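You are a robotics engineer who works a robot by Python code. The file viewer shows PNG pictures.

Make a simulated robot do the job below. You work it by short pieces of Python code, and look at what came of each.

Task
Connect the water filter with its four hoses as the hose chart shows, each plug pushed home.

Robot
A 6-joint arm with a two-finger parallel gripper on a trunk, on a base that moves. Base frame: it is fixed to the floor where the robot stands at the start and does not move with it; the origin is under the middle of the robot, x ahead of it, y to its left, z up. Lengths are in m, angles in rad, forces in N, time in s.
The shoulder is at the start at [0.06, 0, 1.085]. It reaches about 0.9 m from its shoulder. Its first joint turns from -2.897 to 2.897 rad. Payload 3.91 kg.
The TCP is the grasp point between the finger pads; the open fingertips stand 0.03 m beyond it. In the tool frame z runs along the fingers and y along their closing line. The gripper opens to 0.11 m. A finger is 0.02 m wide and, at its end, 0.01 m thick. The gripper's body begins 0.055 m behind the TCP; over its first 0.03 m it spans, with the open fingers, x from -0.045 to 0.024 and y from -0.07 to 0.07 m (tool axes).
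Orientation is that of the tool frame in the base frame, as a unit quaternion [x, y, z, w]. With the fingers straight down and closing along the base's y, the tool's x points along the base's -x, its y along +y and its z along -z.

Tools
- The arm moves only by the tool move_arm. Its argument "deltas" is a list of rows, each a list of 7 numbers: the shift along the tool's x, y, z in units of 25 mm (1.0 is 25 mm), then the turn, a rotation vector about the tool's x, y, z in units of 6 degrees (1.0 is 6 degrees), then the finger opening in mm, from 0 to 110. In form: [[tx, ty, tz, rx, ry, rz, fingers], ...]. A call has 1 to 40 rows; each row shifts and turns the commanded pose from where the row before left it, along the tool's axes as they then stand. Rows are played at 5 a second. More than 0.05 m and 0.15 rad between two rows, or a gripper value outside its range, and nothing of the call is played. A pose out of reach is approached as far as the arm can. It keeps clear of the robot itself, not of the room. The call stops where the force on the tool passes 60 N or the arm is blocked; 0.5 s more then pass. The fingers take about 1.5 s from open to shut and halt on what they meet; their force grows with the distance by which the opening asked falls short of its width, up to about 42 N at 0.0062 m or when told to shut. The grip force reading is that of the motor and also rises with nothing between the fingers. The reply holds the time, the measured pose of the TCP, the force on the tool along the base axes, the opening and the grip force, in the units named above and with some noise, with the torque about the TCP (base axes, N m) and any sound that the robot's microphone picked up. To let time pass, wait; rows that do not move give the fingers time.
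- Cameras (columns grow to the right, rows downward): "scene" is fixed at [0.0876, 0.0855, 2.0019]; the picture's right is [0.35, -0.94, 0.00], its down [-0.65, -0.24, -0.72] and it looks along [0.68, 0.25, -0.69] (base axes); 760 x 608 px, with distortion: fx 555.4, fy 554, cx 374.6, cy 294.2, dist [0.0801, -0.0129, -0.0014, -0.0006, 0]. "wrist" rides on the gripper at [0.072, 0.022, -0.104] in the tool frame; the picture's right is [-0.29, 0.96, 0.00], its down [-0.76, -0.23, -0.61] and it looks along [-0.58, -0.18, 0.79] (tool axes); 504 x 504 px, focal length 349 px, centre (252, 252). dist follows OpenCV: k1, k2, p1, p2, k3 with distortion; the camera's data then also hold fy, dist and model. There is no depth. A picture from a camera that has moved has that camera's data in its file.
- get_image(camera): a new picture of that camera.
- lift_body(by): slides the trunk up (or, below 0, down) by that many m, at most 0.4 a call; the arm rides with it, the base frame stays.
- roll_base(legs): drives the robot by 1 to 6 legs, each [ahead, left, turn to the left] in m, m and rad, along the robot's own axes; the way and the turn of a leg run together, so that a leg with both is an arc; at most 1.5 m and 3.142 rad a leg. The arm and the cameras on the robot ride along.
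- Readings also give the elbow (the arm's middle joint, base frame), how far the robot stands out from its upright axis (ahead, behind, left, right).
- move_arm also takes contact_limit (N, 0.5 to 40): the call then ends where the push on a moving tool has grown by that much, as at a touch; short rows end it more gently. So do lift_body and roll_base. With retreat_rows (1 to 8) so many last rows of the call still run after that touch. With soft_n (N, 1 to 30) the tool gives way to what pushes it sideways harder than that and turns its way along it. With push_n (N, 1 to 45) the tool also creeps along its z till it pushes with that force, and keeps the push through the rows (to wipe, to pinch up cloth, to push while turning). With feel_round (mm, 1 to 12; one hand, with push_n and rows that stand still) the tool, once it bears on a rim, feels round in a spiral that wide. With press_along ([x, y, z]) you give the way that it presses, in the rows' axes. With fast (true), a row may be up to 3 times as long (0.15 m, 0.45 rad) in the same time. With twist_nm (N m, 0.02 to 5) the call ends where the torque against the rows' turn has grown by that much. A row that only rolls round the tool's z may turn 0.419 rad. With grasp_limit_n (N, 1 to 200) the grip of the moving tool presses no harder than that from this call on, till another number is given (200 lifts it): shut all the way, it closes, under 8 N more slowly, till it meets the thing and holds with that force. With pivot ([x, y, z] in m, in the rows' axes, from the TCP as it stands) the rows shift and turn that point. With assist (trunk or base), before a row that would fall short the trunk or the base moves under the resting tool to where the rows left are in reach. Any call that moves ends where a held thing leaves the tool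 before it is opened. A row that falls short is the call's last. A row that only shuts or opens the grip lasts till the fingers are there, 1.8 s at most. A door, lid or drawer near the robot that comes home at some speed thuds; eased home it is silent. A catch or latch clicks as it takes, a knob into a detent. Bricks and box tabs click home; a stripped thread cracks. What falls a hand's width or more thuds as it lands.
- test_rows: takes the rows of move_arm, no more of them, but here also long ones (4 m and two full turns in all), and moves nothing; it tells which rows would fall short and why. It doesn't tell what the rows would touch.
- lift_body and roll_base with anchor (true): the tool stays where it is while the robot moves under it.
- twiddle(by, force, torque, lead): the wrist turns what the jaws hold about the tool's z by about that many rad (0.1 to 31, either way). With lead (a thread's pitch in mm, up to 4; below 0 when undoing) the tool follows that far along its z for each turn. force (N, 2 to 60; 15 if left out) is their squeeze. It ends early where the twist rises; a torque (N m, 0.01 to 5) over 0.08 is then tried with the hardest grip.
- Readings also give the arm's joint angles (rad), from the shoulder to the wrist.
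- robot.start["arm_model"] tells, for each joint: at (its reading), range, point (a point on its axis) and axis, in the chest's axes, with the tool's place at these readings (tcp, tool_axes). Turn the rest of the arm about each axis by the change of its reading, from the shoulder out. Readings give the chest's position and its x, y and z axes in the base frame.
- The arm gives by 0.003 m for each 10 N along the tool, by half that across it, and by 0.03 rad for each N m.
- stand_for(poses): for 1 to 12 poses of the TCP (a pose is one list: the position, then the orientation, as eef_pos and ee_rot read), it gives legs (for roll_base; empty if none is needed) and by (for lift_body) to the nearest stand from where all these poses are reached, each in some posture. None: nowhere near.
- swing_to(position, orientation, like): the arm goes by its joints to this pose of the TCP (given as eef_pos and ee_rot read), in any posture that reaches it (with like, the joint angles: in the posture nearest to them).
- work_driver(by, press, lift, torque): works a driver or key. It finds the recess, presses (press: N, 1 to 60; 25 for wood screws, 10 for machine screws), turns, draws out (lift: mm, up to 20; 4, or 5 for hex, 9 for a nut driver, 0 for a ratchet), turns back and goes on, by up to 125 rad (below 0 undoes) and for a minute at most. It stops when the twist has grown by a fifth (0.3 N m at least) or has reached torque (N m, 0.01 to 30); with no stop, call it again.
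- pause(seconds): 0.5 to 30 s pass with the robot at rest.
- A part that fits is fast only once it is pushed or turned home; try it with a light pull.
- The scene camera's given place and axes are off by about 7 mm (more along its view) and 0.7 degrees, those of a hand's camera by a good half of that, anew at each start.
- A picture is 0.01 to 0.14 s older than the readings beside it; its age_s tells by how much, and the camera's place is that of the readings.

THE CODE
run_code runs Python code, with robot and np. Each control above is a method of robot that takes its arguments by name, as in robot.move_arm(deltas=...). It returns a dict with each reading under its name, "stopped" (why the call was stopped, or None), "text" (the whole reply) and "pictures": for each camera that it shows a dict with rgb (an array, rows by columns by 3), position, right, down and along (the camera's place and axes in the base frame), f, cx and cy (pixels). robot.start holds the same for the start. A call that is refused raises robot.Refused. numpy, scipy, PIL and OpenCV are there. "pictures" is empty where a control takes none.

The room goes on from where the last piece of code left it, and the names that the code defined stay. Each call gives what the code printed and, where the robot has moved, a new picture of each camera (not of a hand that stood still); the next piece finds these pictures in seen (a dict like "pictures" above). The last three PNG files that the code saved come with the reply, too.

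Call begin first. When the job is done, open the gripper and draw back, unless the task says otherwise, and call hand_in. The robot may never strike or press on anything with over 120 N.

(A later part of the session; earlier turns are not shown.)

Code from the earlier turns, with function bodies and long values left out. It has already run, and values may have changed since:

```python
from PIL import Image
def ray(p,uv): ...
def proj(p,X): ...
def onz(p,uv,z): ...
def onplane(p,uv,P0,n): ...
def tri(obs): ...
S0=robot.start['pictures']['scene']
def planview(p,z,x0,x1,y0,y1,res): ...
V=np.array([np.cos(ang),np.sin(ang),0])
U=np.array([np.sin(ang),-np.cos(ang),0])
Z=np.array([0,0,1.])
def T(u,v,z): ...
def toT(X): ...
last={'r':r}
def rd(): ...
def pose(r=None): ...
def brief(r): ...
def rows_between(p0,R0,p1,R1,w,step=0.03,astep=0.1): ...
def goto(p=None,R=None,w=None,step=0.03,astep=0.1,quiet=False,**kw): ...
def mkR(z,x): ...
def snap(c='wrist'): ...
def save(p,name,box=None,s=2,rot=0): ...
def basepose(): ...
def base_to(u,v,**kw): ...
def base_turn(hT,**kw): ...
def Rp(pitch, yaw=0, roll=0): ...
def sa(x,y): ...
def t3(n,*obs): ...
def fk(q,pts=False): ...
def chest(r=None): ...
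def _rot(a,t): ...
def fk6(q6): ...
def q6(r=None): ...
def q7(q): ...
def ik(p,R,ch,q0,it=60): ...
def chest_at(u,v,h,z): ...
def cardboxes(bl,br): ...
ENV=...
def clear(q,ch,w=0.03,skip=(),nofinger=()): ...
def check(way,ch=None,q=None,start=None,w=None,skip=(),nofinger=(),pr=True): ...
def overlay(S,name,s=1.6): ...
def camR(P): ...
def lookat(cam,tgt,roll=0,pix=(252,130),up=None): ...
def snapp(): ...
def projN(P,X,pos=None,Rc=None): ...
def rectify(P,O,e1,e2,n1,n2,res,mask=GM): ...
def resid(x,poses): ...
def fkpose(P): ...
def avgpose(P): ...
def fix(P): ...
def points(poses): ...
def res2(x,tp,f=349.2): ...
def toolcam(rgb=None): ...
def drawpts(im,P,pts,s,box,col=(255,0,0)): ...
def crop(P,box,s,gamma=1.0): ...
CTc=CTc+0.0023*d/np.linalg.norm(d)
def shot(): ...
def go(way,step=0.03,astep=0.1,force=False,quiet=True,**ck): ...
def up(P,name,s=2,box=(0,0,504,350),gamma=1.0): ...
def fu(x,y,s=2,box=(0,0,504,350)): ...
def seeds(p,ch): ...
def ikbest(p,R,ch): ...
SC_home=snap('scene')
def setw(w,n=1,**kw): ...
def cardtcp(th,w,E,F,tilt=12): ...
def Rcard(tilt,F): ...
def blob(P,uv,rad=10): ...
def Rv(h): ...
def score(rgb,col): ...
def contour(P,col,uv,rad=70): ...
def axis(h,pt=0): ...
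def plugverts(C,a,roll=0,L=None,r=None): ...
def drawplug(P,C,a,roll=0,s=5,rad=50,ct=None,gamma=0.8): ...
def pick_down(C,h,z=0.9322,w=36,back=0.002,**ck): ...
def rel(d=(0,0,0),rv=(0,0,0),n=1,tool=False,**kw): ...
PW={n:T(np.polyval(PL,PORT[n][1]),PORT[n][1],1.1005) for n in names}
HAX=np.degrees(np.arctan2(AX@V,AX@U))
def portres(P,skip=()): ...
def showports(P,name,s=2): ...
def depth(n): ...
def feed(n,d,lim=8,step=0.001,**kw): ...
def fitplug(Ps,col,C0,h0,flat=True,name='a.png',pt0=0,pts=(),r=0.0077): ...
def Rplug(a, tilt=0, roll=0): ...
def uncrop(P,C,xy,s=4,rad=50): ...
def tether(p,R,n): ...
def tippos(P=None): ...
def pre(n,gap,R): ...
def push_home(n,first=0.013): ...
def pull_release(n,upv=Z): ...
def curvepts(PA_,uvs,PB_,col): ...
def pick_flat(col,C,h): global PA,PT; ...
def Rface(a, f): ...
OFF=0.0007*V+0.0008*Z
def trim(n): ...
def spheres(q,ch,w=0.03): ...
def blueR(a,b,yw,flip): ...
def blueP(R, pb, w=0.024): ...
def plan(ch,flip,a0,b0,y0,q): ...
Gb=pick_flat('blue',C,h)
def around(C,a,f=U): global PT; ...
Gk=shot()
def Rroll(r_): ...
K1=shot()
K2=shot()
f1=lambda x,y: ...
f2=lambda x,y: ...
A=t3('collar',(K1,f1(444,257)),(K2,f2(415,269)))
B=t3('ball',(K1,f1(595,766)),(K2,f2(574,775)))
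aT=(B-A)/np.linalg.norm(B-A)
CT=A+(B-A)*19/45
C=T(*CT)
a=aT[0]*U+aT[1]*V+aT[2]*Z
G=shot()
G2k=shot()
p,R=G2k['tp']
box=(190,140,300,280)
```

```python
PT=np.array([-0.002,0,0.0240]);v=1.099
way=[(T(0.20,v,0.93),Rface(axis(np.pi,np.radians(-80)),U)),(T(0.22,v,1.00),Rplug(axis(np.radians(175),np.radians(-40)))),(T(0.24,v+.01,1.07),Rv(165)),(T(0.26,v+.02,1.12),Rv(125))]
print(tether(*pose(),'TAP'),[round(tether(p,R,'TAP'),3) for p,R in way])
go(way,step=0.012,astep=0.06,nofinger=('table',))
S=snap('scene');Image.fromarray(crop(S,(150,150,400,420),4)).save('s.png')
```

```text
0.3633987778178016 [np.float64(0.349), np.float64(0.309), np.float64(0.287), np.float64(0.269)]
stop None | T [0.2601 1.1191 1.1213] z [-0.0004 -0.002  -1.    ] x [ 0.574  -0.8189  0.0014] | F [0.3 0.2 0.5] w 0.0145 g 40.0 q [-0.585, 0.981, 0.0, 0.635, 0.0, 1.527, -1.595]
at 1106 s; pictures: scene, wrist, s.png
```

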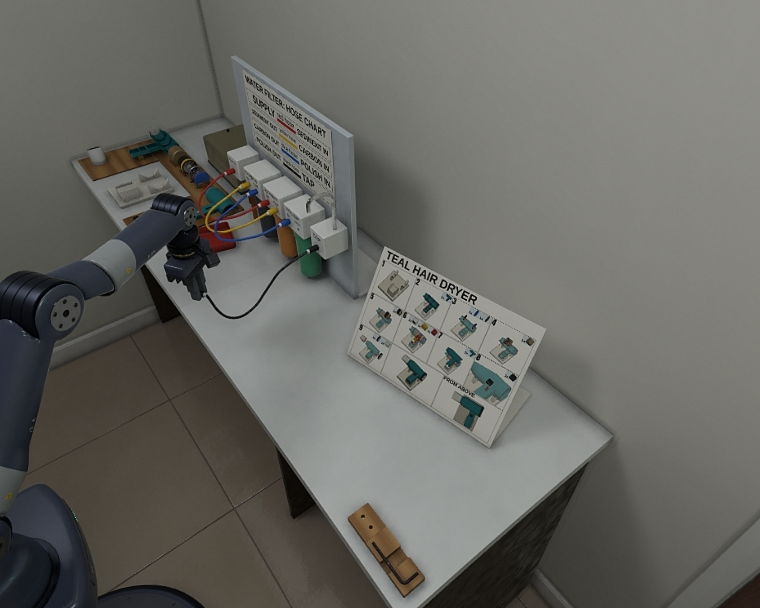

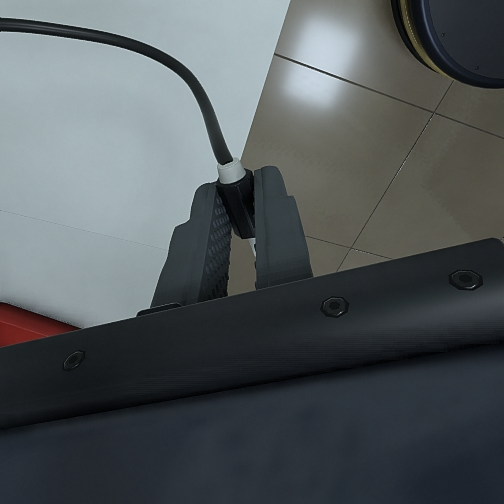

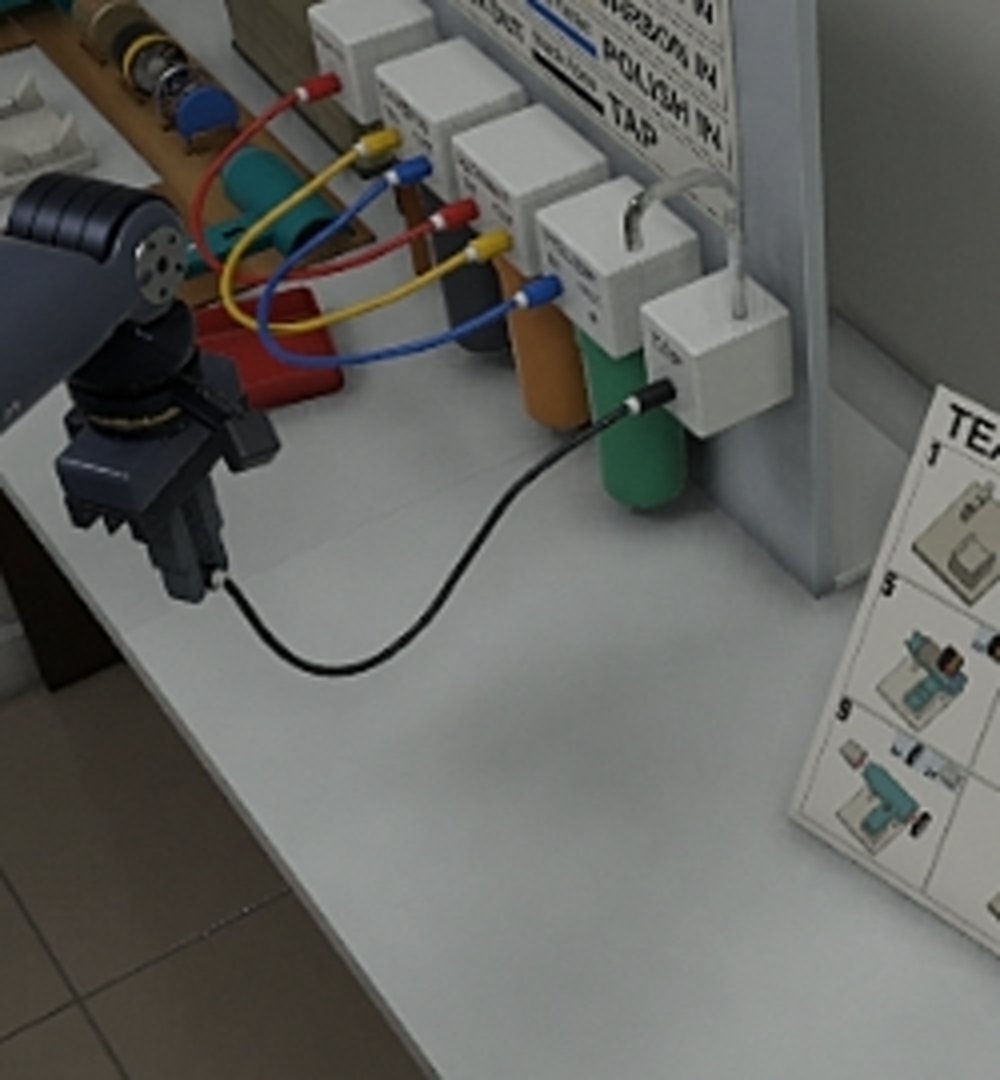

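```python
base_to(-0.08,v+.02,anchor=True)
Rh=Rv(HAX)
way=[(T(0.30,1.19,1.16),Rv(85)),(T(0.38,1.21,1.17),Rv(30)),(T(0.46,1.19,1.15),Rh),(pre('POUT',0.02,Rh)+OFF,Rh),(pre('POUT',0.008,Rh)+OFF,Rh),(pre('POUT',-0.018,Rh)+OFF,Rh)]
print([round(tether(p,R,'TAP'),3) for p,R in way]);print(check(way));print(ENV['tap'])
```

```text
base [-0.085  1.116 -0.   ] None
[np.float64(0.255), np.float64(0.208), np.float64(0.137), np.float64(0.101), np.float64(0.097), np.float64(0.093)]
  -> [0.3  1.19 1.16] err 0.0000 dq 0.09 q5min 1.10 [-0.22  0.15  1.77  0.    1.22 -1.26] {}
  -> [0.38 1.21 1.17] err 0.0001 dq 0.06 q5min 1.22 [-0.22  0.36  1.49  0.    1.29 -0.3 ] {}
  -> [0.46 1.19 1.15] err 0.0000 dq 0.06 q5min 1.29 [-0.15  0.57  1.25  0.    1.32  0.14] {}
  -> [0.518 1.191 1.125] err 0.0000 dq 0.06 q5min 1.32 [-0.13  0.75  1.04  0.    1.35  0.13] {'blocks': (0.029, 'body'), 'tap': (0.027, 'body')}
  -> [0.53  1.191 1.125] err 0.0001 dq 0.03 q5min 1.36 [-0.13  0.78  0.99  0.    1.38  0.12] {'blocks': (0.026, 'finger'), 'tap': (0.027, 'body'), 'cart': (0.041, 'finger')}
  -> [0.556 1.191 1.125] err 0.0000 dq 0.07 q5min 1.40 [-0.12  0.86  0.85  0.    1.43  0.12] {'board': (0.046, 'body'), 'blocks': (-0.001, 'finger'), 'tap': (0.027, 'body'), 'cart': (0.02, 'finger')}
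(False, array([-0.1244,  0.8577,  0.8505,  0.    ,  1.434 ,  0.1188]))
[(array([0.58  , 1.0975, 1.245 ]), array([[1., 0., 0.],
       [0., 1., 0.],
       [0., 0., 1.]]), array([0.045 , 0.0075, 0.025 ])), (array([0.6175, 1.0975, 1.21  ]), array([[1., 0., 0.],
       [0., 1., 0.],
       [0., 0., 1.]]), array([0.0075, 0.0075, 0.06  ]))]
at 1115 s; pictures: scene, wrist
```

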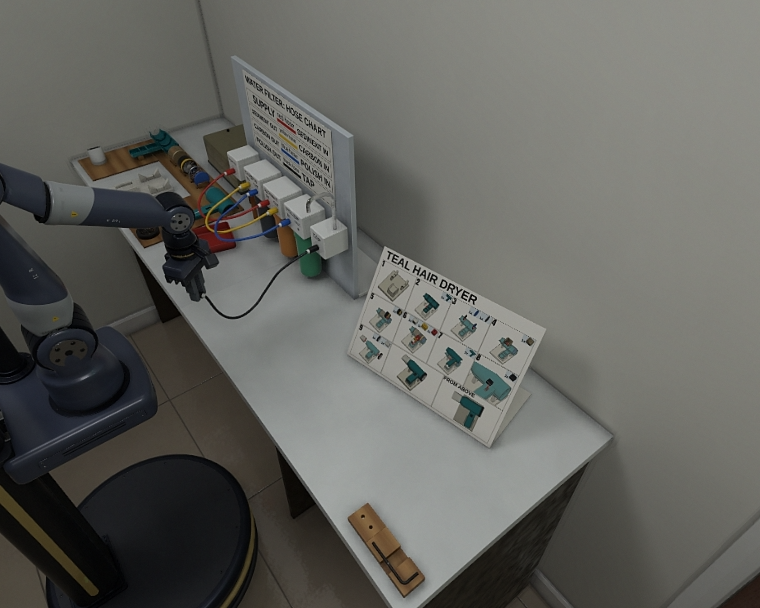

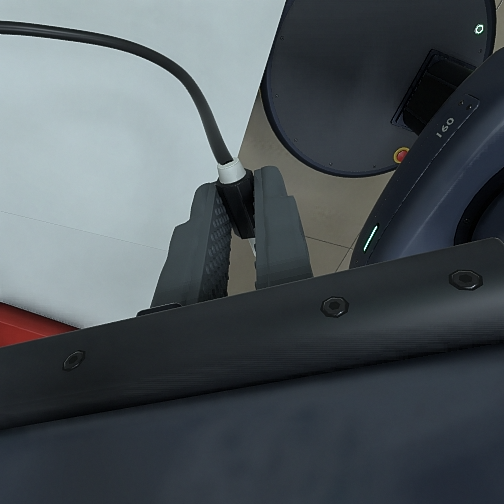

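```python
go(way[:3],step=0.012,astep=0.06)
I=shot();print(portres(I));up(I,'b.png')
go(way[3:4],step=0.008)
I=shot();print(portres(I));print('tip',toT(tippos(I)-PW['POUT']));up(I,'a.png')
S=snap('scene');Image.fromarray(crop(S,(150,120,400,400),4)).save('s.png')
```

```text
stop None | T [0.4587 1.1893 1.1494] z [-0.0044  0.0008 -1.    ] x [-0.9999 -0.0124  0.0044] | F [-0.5  1.  -0.1] w 0.0146 g 39.4 q [-0.147, 0.564, 0.0, 1.26, 0.0, 1.319, 0.136]
{}
stop None | T [0.5183 1.1899 1.1248] z [-0.0002 -0.0063 -1.    ] x [-1.     -0.0023  0.0002] | F [ 0.5 -0.8 -0.7] w 0.0146 g 39.7 q [-0.134, 0.742, 0.0, 1.049, -0.005, 1.349, 0.134]
{}
tip [-0.0206 -0.0002  0.0011]
at 1128 s; pictures: scene, wrist, b.png, a.png, s.png
```

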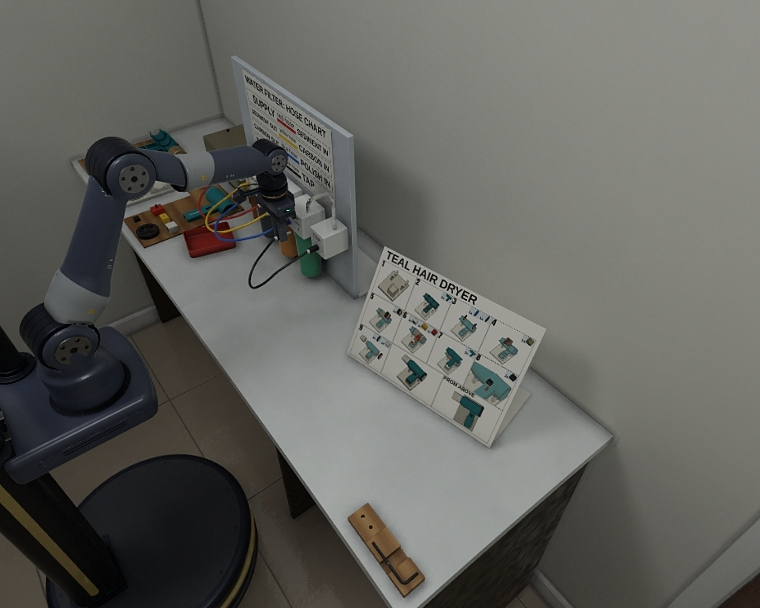

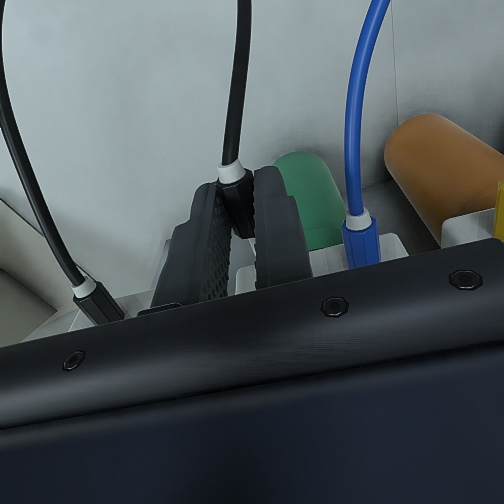

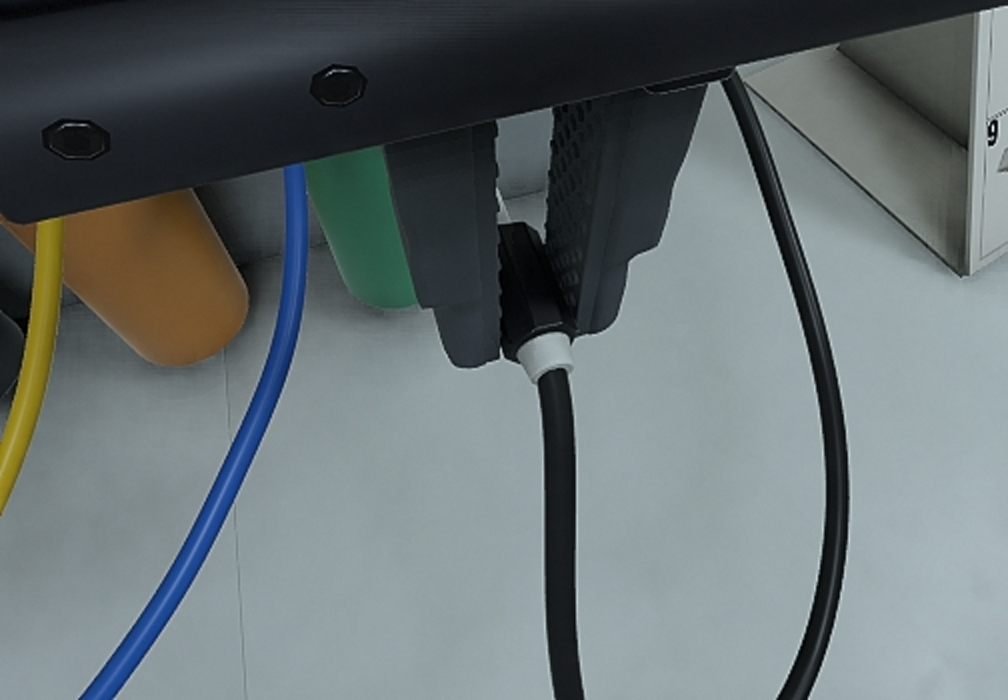

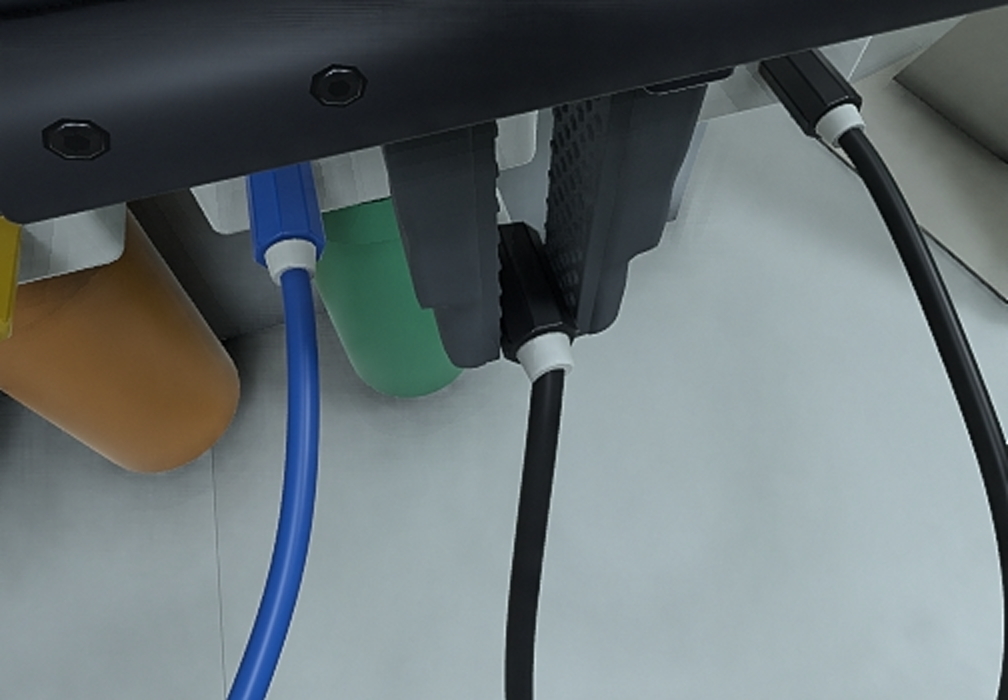

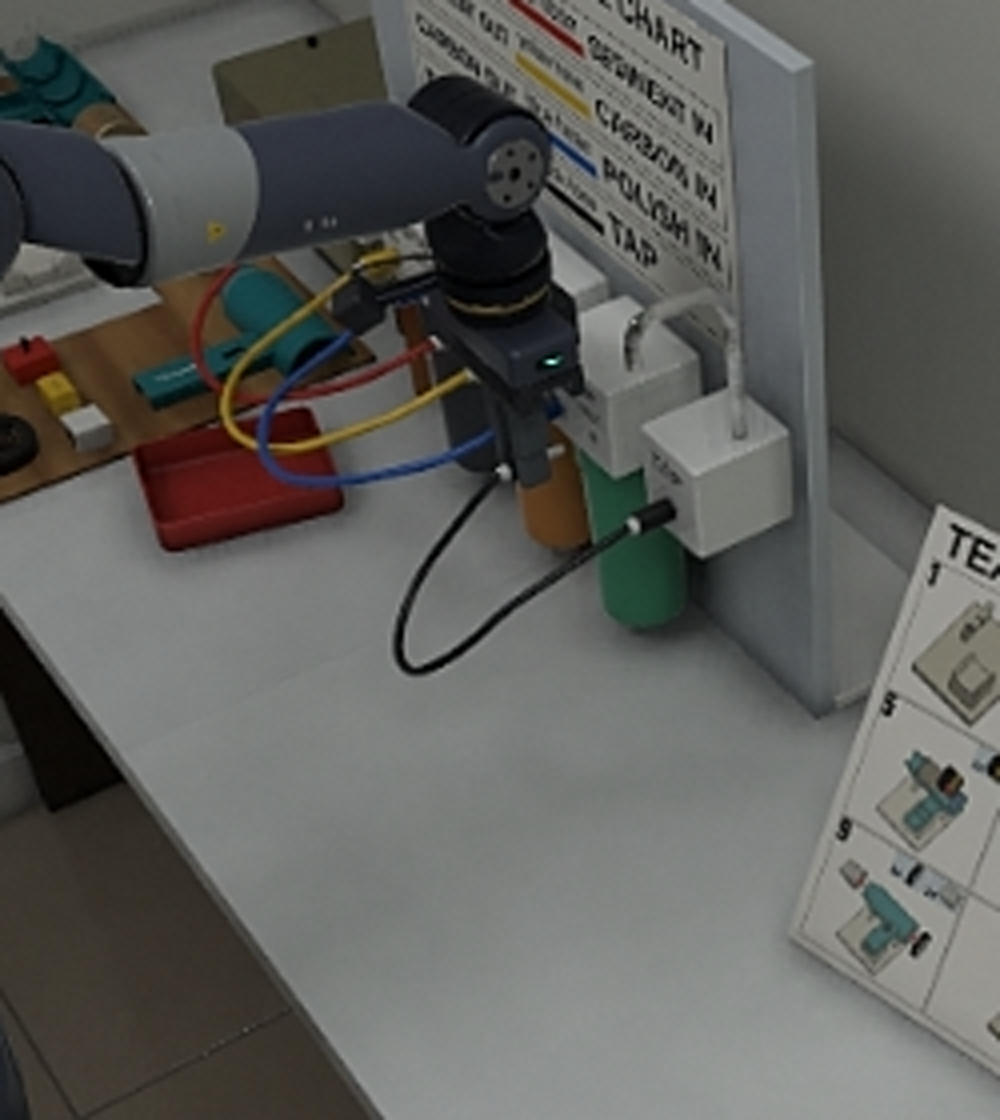

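```python
print(toT(onz(I,fu(292,272),1.100)-PW['PIN']), toT(onz(I,fu(849,134),1.100)-PW['TAP']))
go(way[4:5],step=0.005)
trim('POUT');I=shot();print(toT(tippos(I)-PW['POUT']))
```

```text
[-0.0309 -0.0001  0.    ] [-0.0314 -0.0004  0.    ]
stop None | T [0.5325 1.1909 1.1259] z [ 0.0058  0.0017 -1.    ] x [-1.      0.0002 -0.0058] | F [-0.7  0.6  0. ] w 0.0146 g 39.4 q [-0.131, 0.773, 0.0, 0.995, 0.0, 1.367, 0.131]
tip-aim [-0.0071 -0.0005  0.0014]
stop None | T [0.5315 1.192  1.123 ] z [ 0.0044 -0.0008 -1.    ] x [-1.     -0.0023 -0.0044] | F [-0.4 -0.  -1.5] w 0.0146 g 39.3 q [-0.133, 0.775, 0.0, 1.0, 0.0, 1.361, 0.131]
[-0.0069  0.0011 -0.0002]
at 1130 s; pictures: scene, wrist
```

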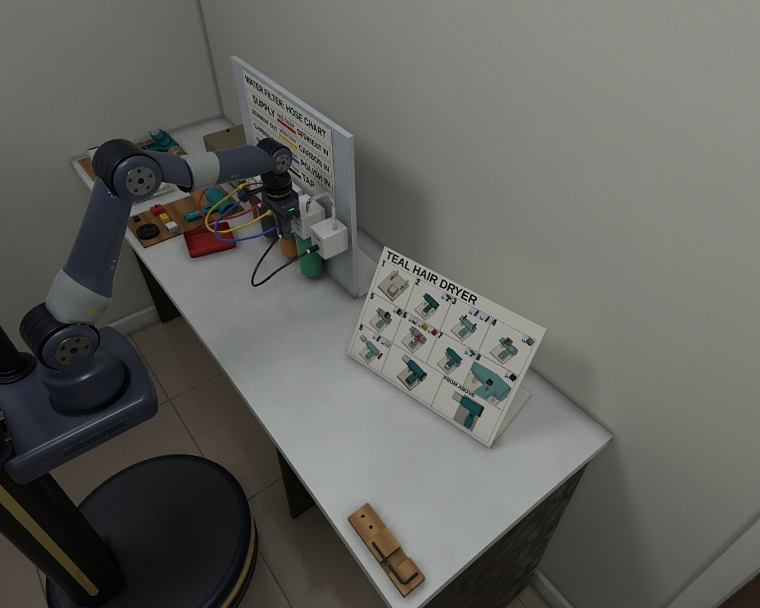

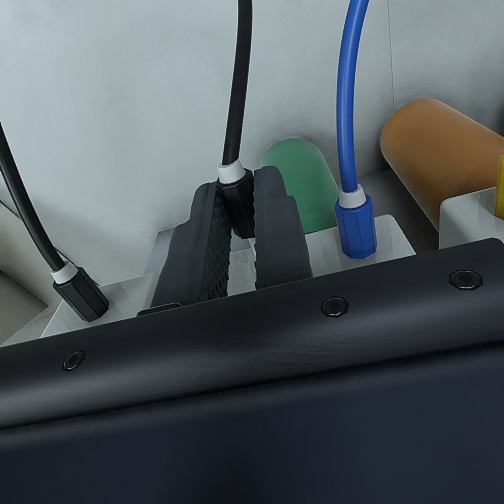

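```python
rel(0.0008*Z-0.0004*V)
push_home('POUT',first=0.011)
I=shot();up(I,'a.png')
```

```text
stop None | T [0.532 1.192 1.123] z [ 0.0044 -0.0008 -1.    ] x [-1.      0.0002 -0.0044] | F [ 0.5  1.3 -1.4] w 0.0146 g 39.9 q [-0.133, 0.775, 0.0, 0.997, 0.0, 1.363, 0.131]
depth mm [ 4.6  1.1 -0.3] F [-0.2 -0.  -0.5] tq [ 0.    0.04 -0.01] w 0.0145 | None [] []
depth mm [ 6.6  1.2 -0.9] F [-1.8 -1.5 -2.4] tq [-0.03  0.14 -0.06] w 0.0145 | None [] []
depth mm [9.4 0.6 0.1] F [-3.2 -1.9 -2.6] tq [-0.04  0.17 -0.07] w 0.0145 | None [] []
depth mm [11.5 -0.1 -0.5] F [-2.9 -2.  -2.6] tq [-0.01  0.15 -0.01] w 0.0145 | None [] []
depth mm [13.7 -0.  -0.2] F [-5.8 -2.1 -2.7] tq [-0.    0.19 -0.11] w 0.0145 | None [] []
depth mm [14.   0.8 -0.8] F [-8.  -2.5 -0.1] tq [-0.03  0.17 -0.11] w 0.0145 | None [] []
depth mm [14.8 -0.2 -0.1] F [-11.8  -3.4  -0.4] tq [-0.04  0.28 -0.08] w 0.0145 | None [] []
depth mm [18.2  0.1 -1.1] F [-10.   -1.9  -0.6] tq [-0.01  0.22 -0.02] w 0.0145 | None [] []
depth mm [19.   0.9 -1. ] F [-10.   -1.6  -2.7] tq [-0.02  0.29 -0.05] w 0.0145 | None ['heard: snap'] []
depth mm [19.1  1.  -1. ] F [-15.5  -1.9  -0.2] tq [-0.06  0.27 -0.02] w 0.0145 | None [] []
depth mm [19.1  0.8 -1.1] F [-22.8  -3.2  -0.1] tq [-0.07  0.42 -0.01] w 0.0145 | None [] []
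at 1147 s; pictures: scene, wrist, a.png
```

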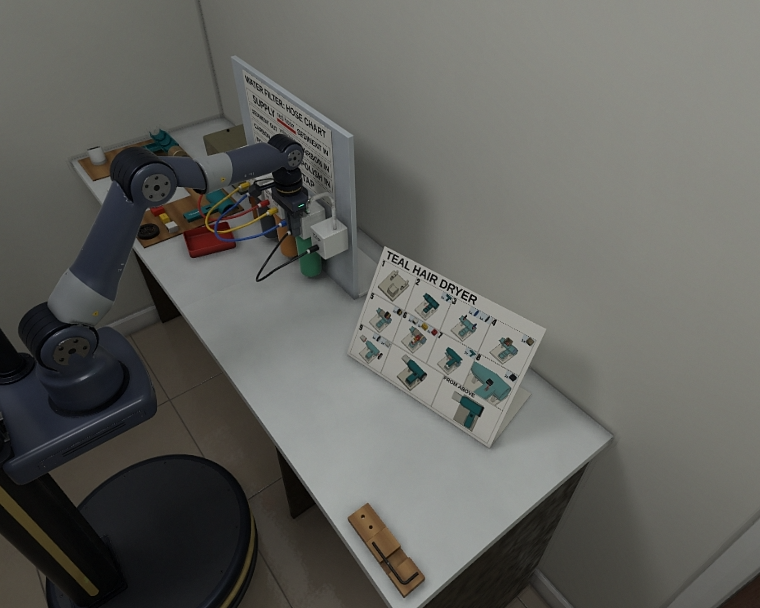

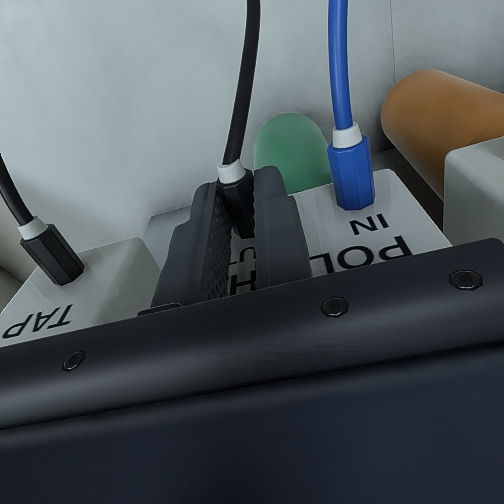

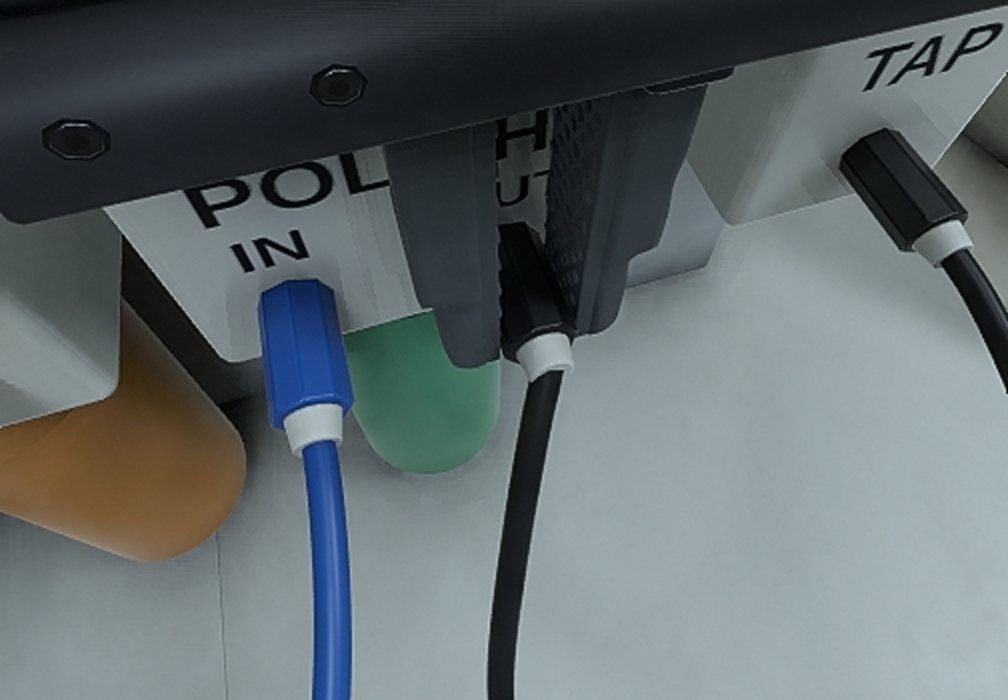

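```python
pull_release('POUT')
I=shot();up(I,'b.png')
go([(T(0.46,1.20,1.22),Rh)],step=0.02)
```

```text
depth mm [19.1  0.9 -0.9] F [-5.2 -3.4 -3.1] tq [-0.07  0.17 -0.06] w 0.0145 | None [] []
depth mm [19.1  1.  -1. ] F [-1.4 -2.6 -3. ] tq [-0.04  0.07 -0.03] w 0.0145 | None [] []
depth mm [19.   0.9 -1. ] F [ 2.7 -2.1 -2.5] tq [-0.04 -0.01 -0.07] w 0.0145 | None [] []
depth mm [19.   0.9 -0.9] F [ 6.  -1.8 -3.6] tq [-0.05 -0.03 -0.06] w 0.0145 | None [] []
depth mm [19.1  1.  -0.8] F [ 1.4 -1.3 -2.8] tq [-0.05 -0.05 -0.01] w 0.0145 | None [] []
stop None | T [0.5578 1.1911 1.1237] z [-0.003   0.0033 -1.    ] x [-1.      0.0002  0.003 ] | F [-0.7  0.7  0.4] w 0.0323 g 0.0 q [-0.124, 0.855, 0.0, 0.853, 0.005, 1.435, 0.122]
stop None | T [0.5577 1.1905 1.1799] z [-0.003   0.0033 -1.    ] x [-1.      0.0002  0.003 ] | F [-0.8  0.3  0.3] w 0.0323 g 0.2 q [-0.124, 0.824, 0.0, 0.74, 0.003, 1.578, 0.124]
stop None | T [0.4581 1.1998 1.2189] z [ 0.0069 -0.0021 -1.    ] x [-0.9999 -0.0105 -0.0069] | F [ 0.5 -1.  -0.6] w 0.0323 g 0.0 q [-0.171, 0.513, 0.0, 1.124, -0.003, 1.499, 0.162]
at 1158 s; pictures: scene, wrist, b.png
```

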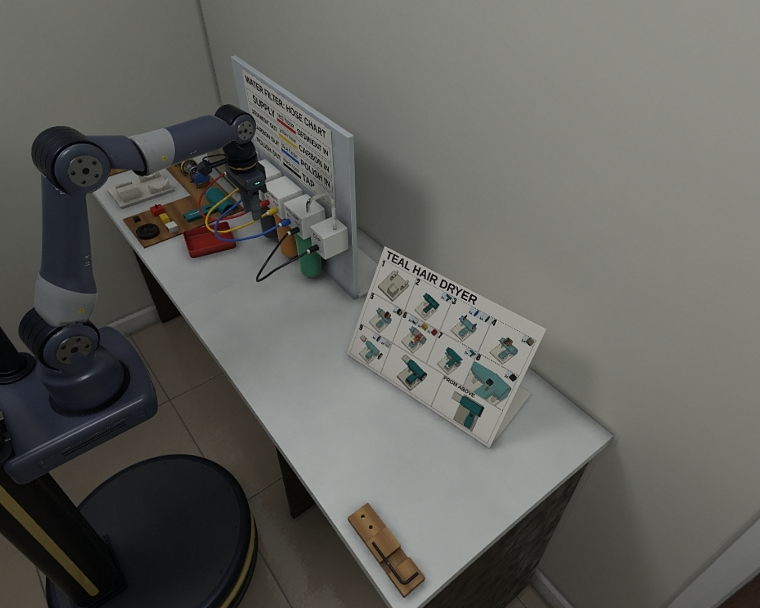

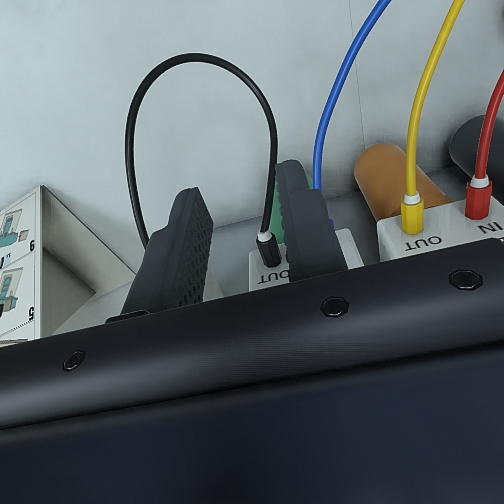

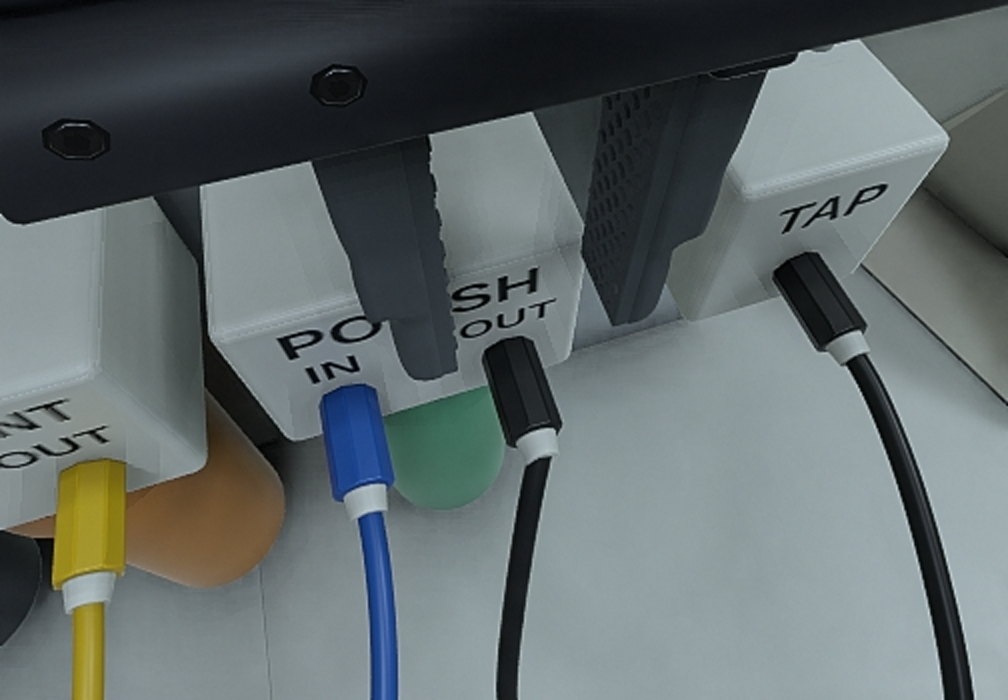

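```python
def view(cam,tgt,**k):
    p,R=lookat(T(*cam),T(*tgt),**k);return p,R
cands=[view((0.22,1.30,1.33),(0.55,1.32,1.08)),view((0.42,0.93,1.27),(0.45,1.25,1.05)),view((0.47,1.10,1.26),(0.62,0.85,0.98))]
for p,R in cands: print(toT(p),toT(R[:,2]),toT(R[:,0]))
print(check([(T(0.33,1.22,1.28),Rh),cands[0]]))
```

```text
[0.037  0.1106 2.0948] [ 0.5719  0.1287 -0.8102] [-0.8123 -0.0492 -0.5812]
[1.5639 0.531  2.0219] [-0.0359  0.6223 -0.782 ] [-0.0733 -0.782  -0.619 ]
[-0.6224  0.6347  2.0494] [ 0.3271 -0.3629 -0.8725] [-0.4509  0.7515 -0.4816]
  -> [0.33 1.22 1.28] err 0.0000 dq 0.04 q5min 1.50 [-0.28  0.17  1.39  0.    1.59  0.28] {}
  -> [0.037 0.111 2.095] err 1.1993 dq 2.27 q5min 1.01 [1.71 1.61 0.03 1.38 1.75 3.  ] {}
(False, array([1.7111, 1.6095, 0.0349, 1.3821, 1.7495, 3.002 ]))
at 1158 s; pictures: none, as the robot has not moved
```

```python
import types
for k,f in list(globals().items()):
    if isinstance(f,types.FunctionType) and f.__globals__ is globals():
        ns=set(f.__code__.co_names)
        for c in f.__code__.co_consts:
            if isinstance(c,types.CodeType): ns|=set(c.co_names)
        hit=ns&{'CT','A','B','a','v','C','I','S','G','K1','K2','f1','f2','aT','box','way','Rh','view','cands','Rq2','x0','y0','uv','n','w','P','p','R'}
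        if hit: print(k,hit)
I=shot();p,R=I['tp'];print(R.T@(I['position']-p))
```

```text
lookat {'CT'}
[ 0.0675  0.0242 -0.1051]
at 1158 s; pictures: scene, wrist
```

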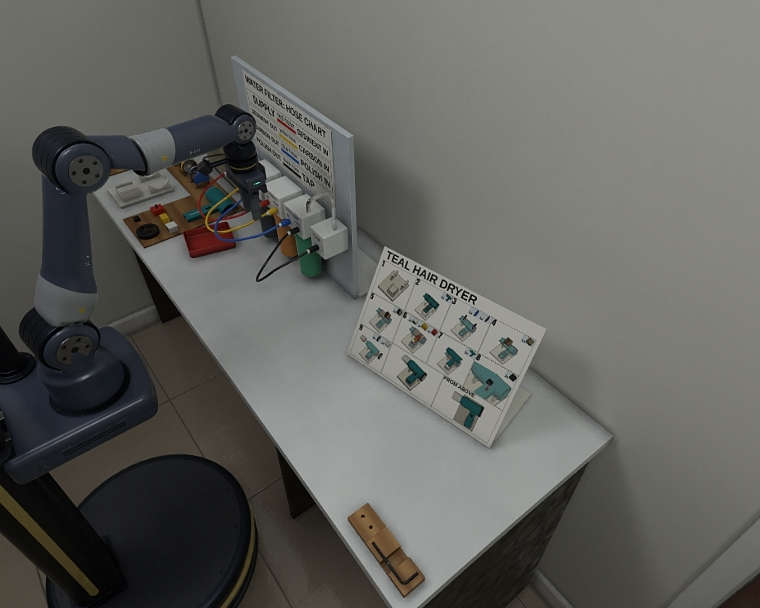

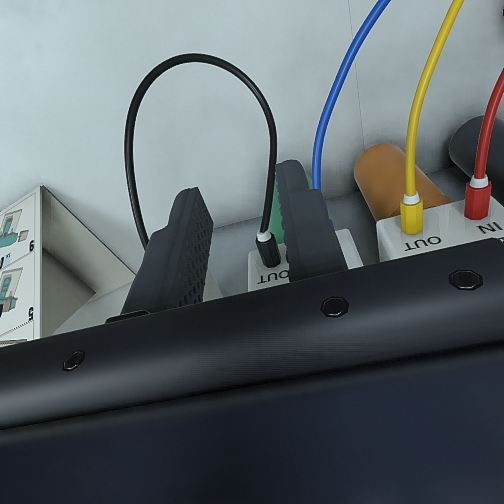

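```python
CT=CTc.copy()
cands=[view((0.17,1.30,1.30),(0.55,1.32,1.08)),view((0.36,0.90,1.25),(0.45,1.25,1.05)),view((0.42,1.20,1.28),(0.62,0.85,0.98))]
for p,R in cands: print(toT(p),toT(R[:,2]),toT(R[:,0]))
print(check([(T(0.33,1.22,1.28),Rh),cands[0],cands[1],(T(0.33,1.1,1.28),Rh),cands[2]]))
```

```text
[0.2926 1.2922 1.267 ] [ 0.668   0.1291 -0.7329] [-0.7351 -0.0387 -0.6768]
[0.4043 1.0152 1.2193] [ 0.0803  0.6892 -0.7201] [-0.1801 -0.7005 -0.6905]
[0.4659 1.091  1.2331] [ 0.3716 -0.4612 -0.8057] [-0.4015  0.7026 -0.5874]
  -> [0.33 1.22 1.28] err 0.0000 dq 0.04 q5min 1.50 [-0.28  0.17  1.39  0.    1.59  0.28] {}
  -> [0.293 1.292 1.267] err 0.0000 dq 0.10 q5min 0.80 [-0.7  -0.18  1.91 -0.48  0.8   0.84] {}
  -> [0.404 1.015 1.219] err 0.0001 dq 0.27 q5min 0.66 [ 0.54  0.53  1.28  0.69  1.68 -1.94] {}
  -> [0.33 1.1  1.28] err 0.0000 dq 0.08 q5min 1.41 [ 0.05  0.13  1.43  0.    1.58 -0.05] {}
  -> [0.466 1.091 1.233] err 0.0000 dq 0.09 q5min 1.10 [-0.16  0.35  1.44 -0.62  1.1   1.4 ] {'tap': (0.036, 'finger')}
(True, array([-0.1645,  0.3467,  1.4355, -0.6174,  1.1003,  1.401 ]))
at 1158 s; pictures: none, as the robot has not moved
```

```python
setw(70,1)
go([(T(0.33,1.22,1.28),Rh),cands[0]],w=0.07);L1=shot();up(L1,'a.png')
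go([cands[1]],w=0.07);L2=shot();up(L2,'b.png')
go([(T(0.33,1.1,1.28),Rh),(cands[2][0]-0.02*U,cands[2][1])],w=0.07);L3=shot();up(L3,'c.png')
```

```text
stop None | T [0.4588 1.2005 1.218 ] z [ 0.005  -0.0027 -1.    ] x [-0.9999 -0.0105 -0.005 ] | F [-0.8 -0.5 -0.3] w 0.0702 g 0.1 q [-0.169, 0.515, 0.0, 1.121, -0.003, 1.501, 0.162]
stop None | T [0.2935 1.2928 1.2663] z [ 0.6674  0.1247 -0.7342] x [-0.7365 -0.0352 -0.6755] | F [ 0.   0.4 -0.2] w 0.0702 g 0.2 q [-0.695, -0.18, 0.0, 1.902, -0.48, 0.798, 0.84]
stop None | T [0.4037 1.0157 1.219 ] z [ 0.0813  0.6905 -0.7187] x [-0.1784 -0.6994 -0.6921] | F [0.4 0.3 0. ] w 0.0702 g 0.2 q [0.536, 0.525, 0.0, 1.283, 0.693, 1.676, -1.941]
stop None | T [0.4467 1.0899 1.235 ] z [ 0.3733 -0.4633 -0.8037] x [-0.4001  0.7012 -0.5901] | F [ 0.6  0.4 -0.6] w 0.0702 g 0.1 q [-0.171, 0.293, 0.0, 1.499, -0.623, 1.094, 1.415]
at 1176 s; pictures: scene, wrist, a.png, b.png, c.png
```

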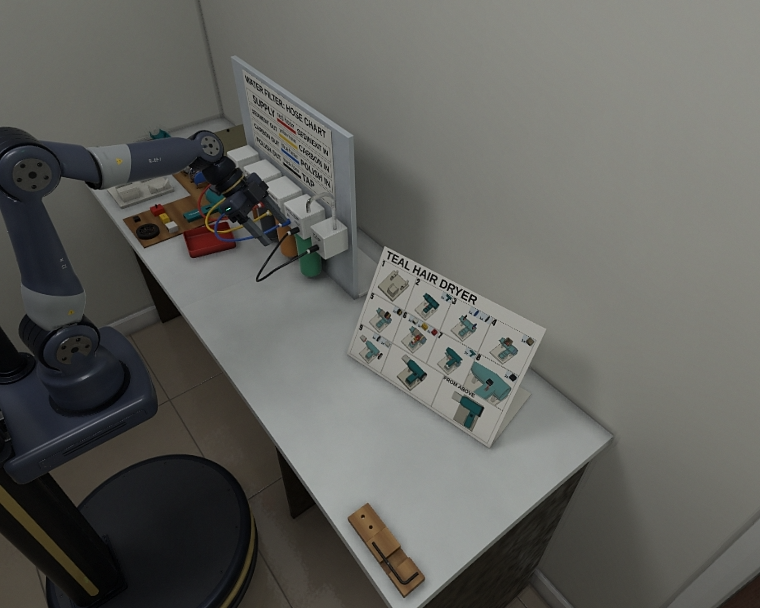

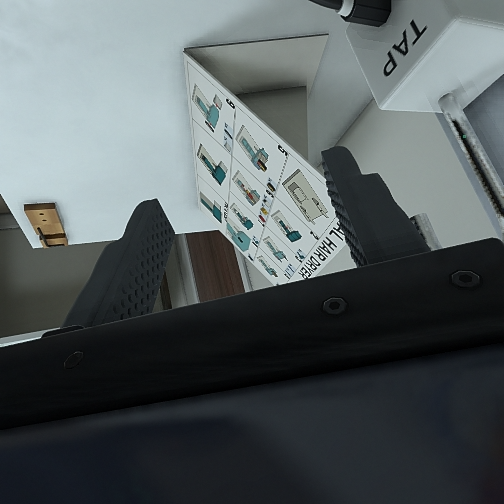

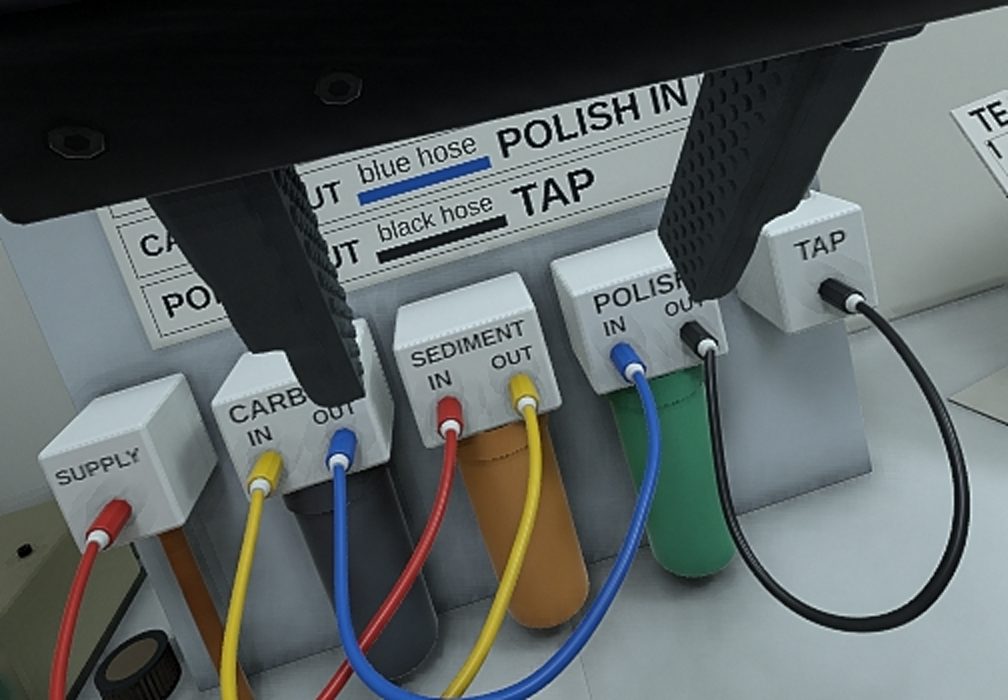

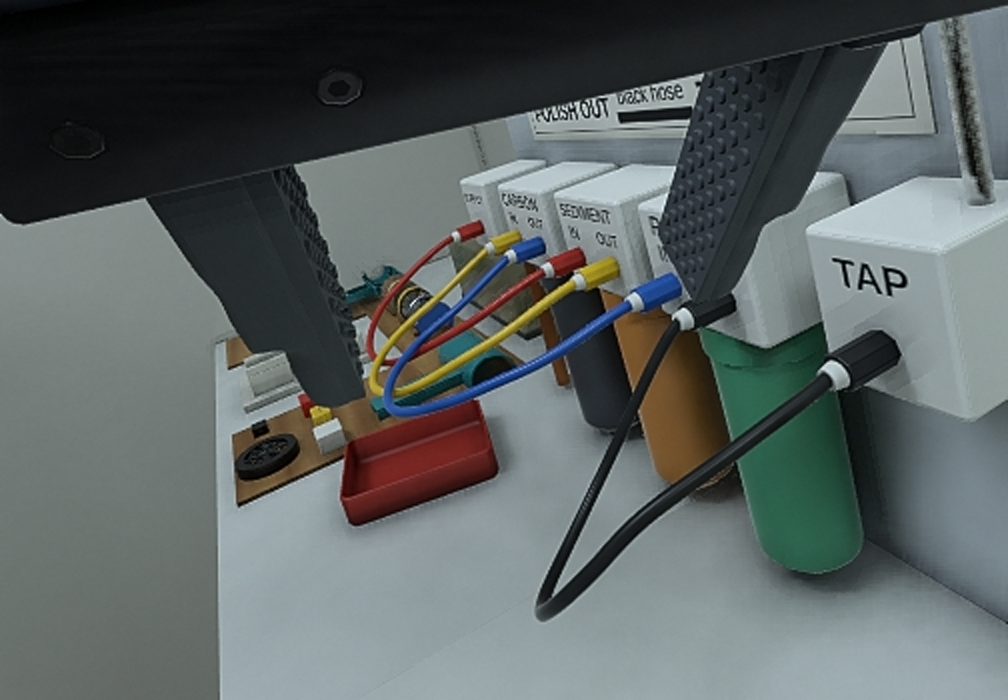

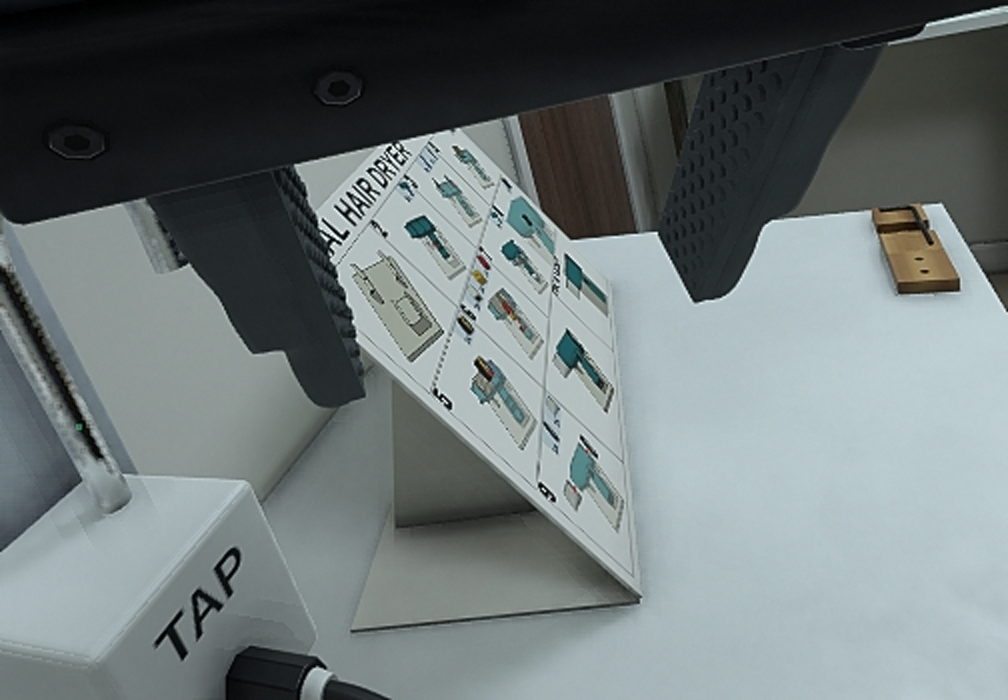

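```python
fc=toT(onz(L3,fu(638,600),0.903));rc=toT(onz(L3,fu(352,631),0.903));rb=toT(onz(L3,fu(396,526),0.903));rb2=toT(onz(L3,fu(535,510),0.903));far=toT(onz(L3,fu(614,280),0.903))
print(fc,rc,rb,rb2,far)
eu=(rc-fc)/np.linalg.norm(rc-fc);ev=np.cross([0,0,1.],eu)
for X in (rc,rb,rb2,far): print((X-fc)@eu,(X-fc)@ev)
evb=ev[0]*U+ev[1]*V
top=toT(onplane(L3,fu(393,392),T(*rb),evb));print(top,(top-fc)@eu)
t3('black tip',(L1,fu(868,624)),(L2,fu(542,612)))
Image.fromarray(np.hstack([crop(S0 if isinstance(S0,dict) else {'rgb':S0},(180,130,400,350),3),crop(SC_home if isinstance(SC_home,dict) else {'rgb':SC_home},(180,130,400,350),3)])).save('a.png')
```

```text
[0.5192 0.8969 0.903 ] [0.7015 0.9419 0.903 ] [0.7134 0.8559 0.903 ] [0.606  0.8321 0.903 ] [0.6115 0.4809 0.903 ]
0.18782443911569013 7.148021997390058e-19
0.17873988568272137 -0.08631182471049223
0.06874860859217335 -0.08370579430843353
-0.009911021509492012 -0.42608818475095317
[0.6795 0.8476 1.0202] 0.14389087537860987
black tip [0.4266 1.1796 1.0065] [0.0031, 0.0031]
at 1176 s; pictures: a.png
```

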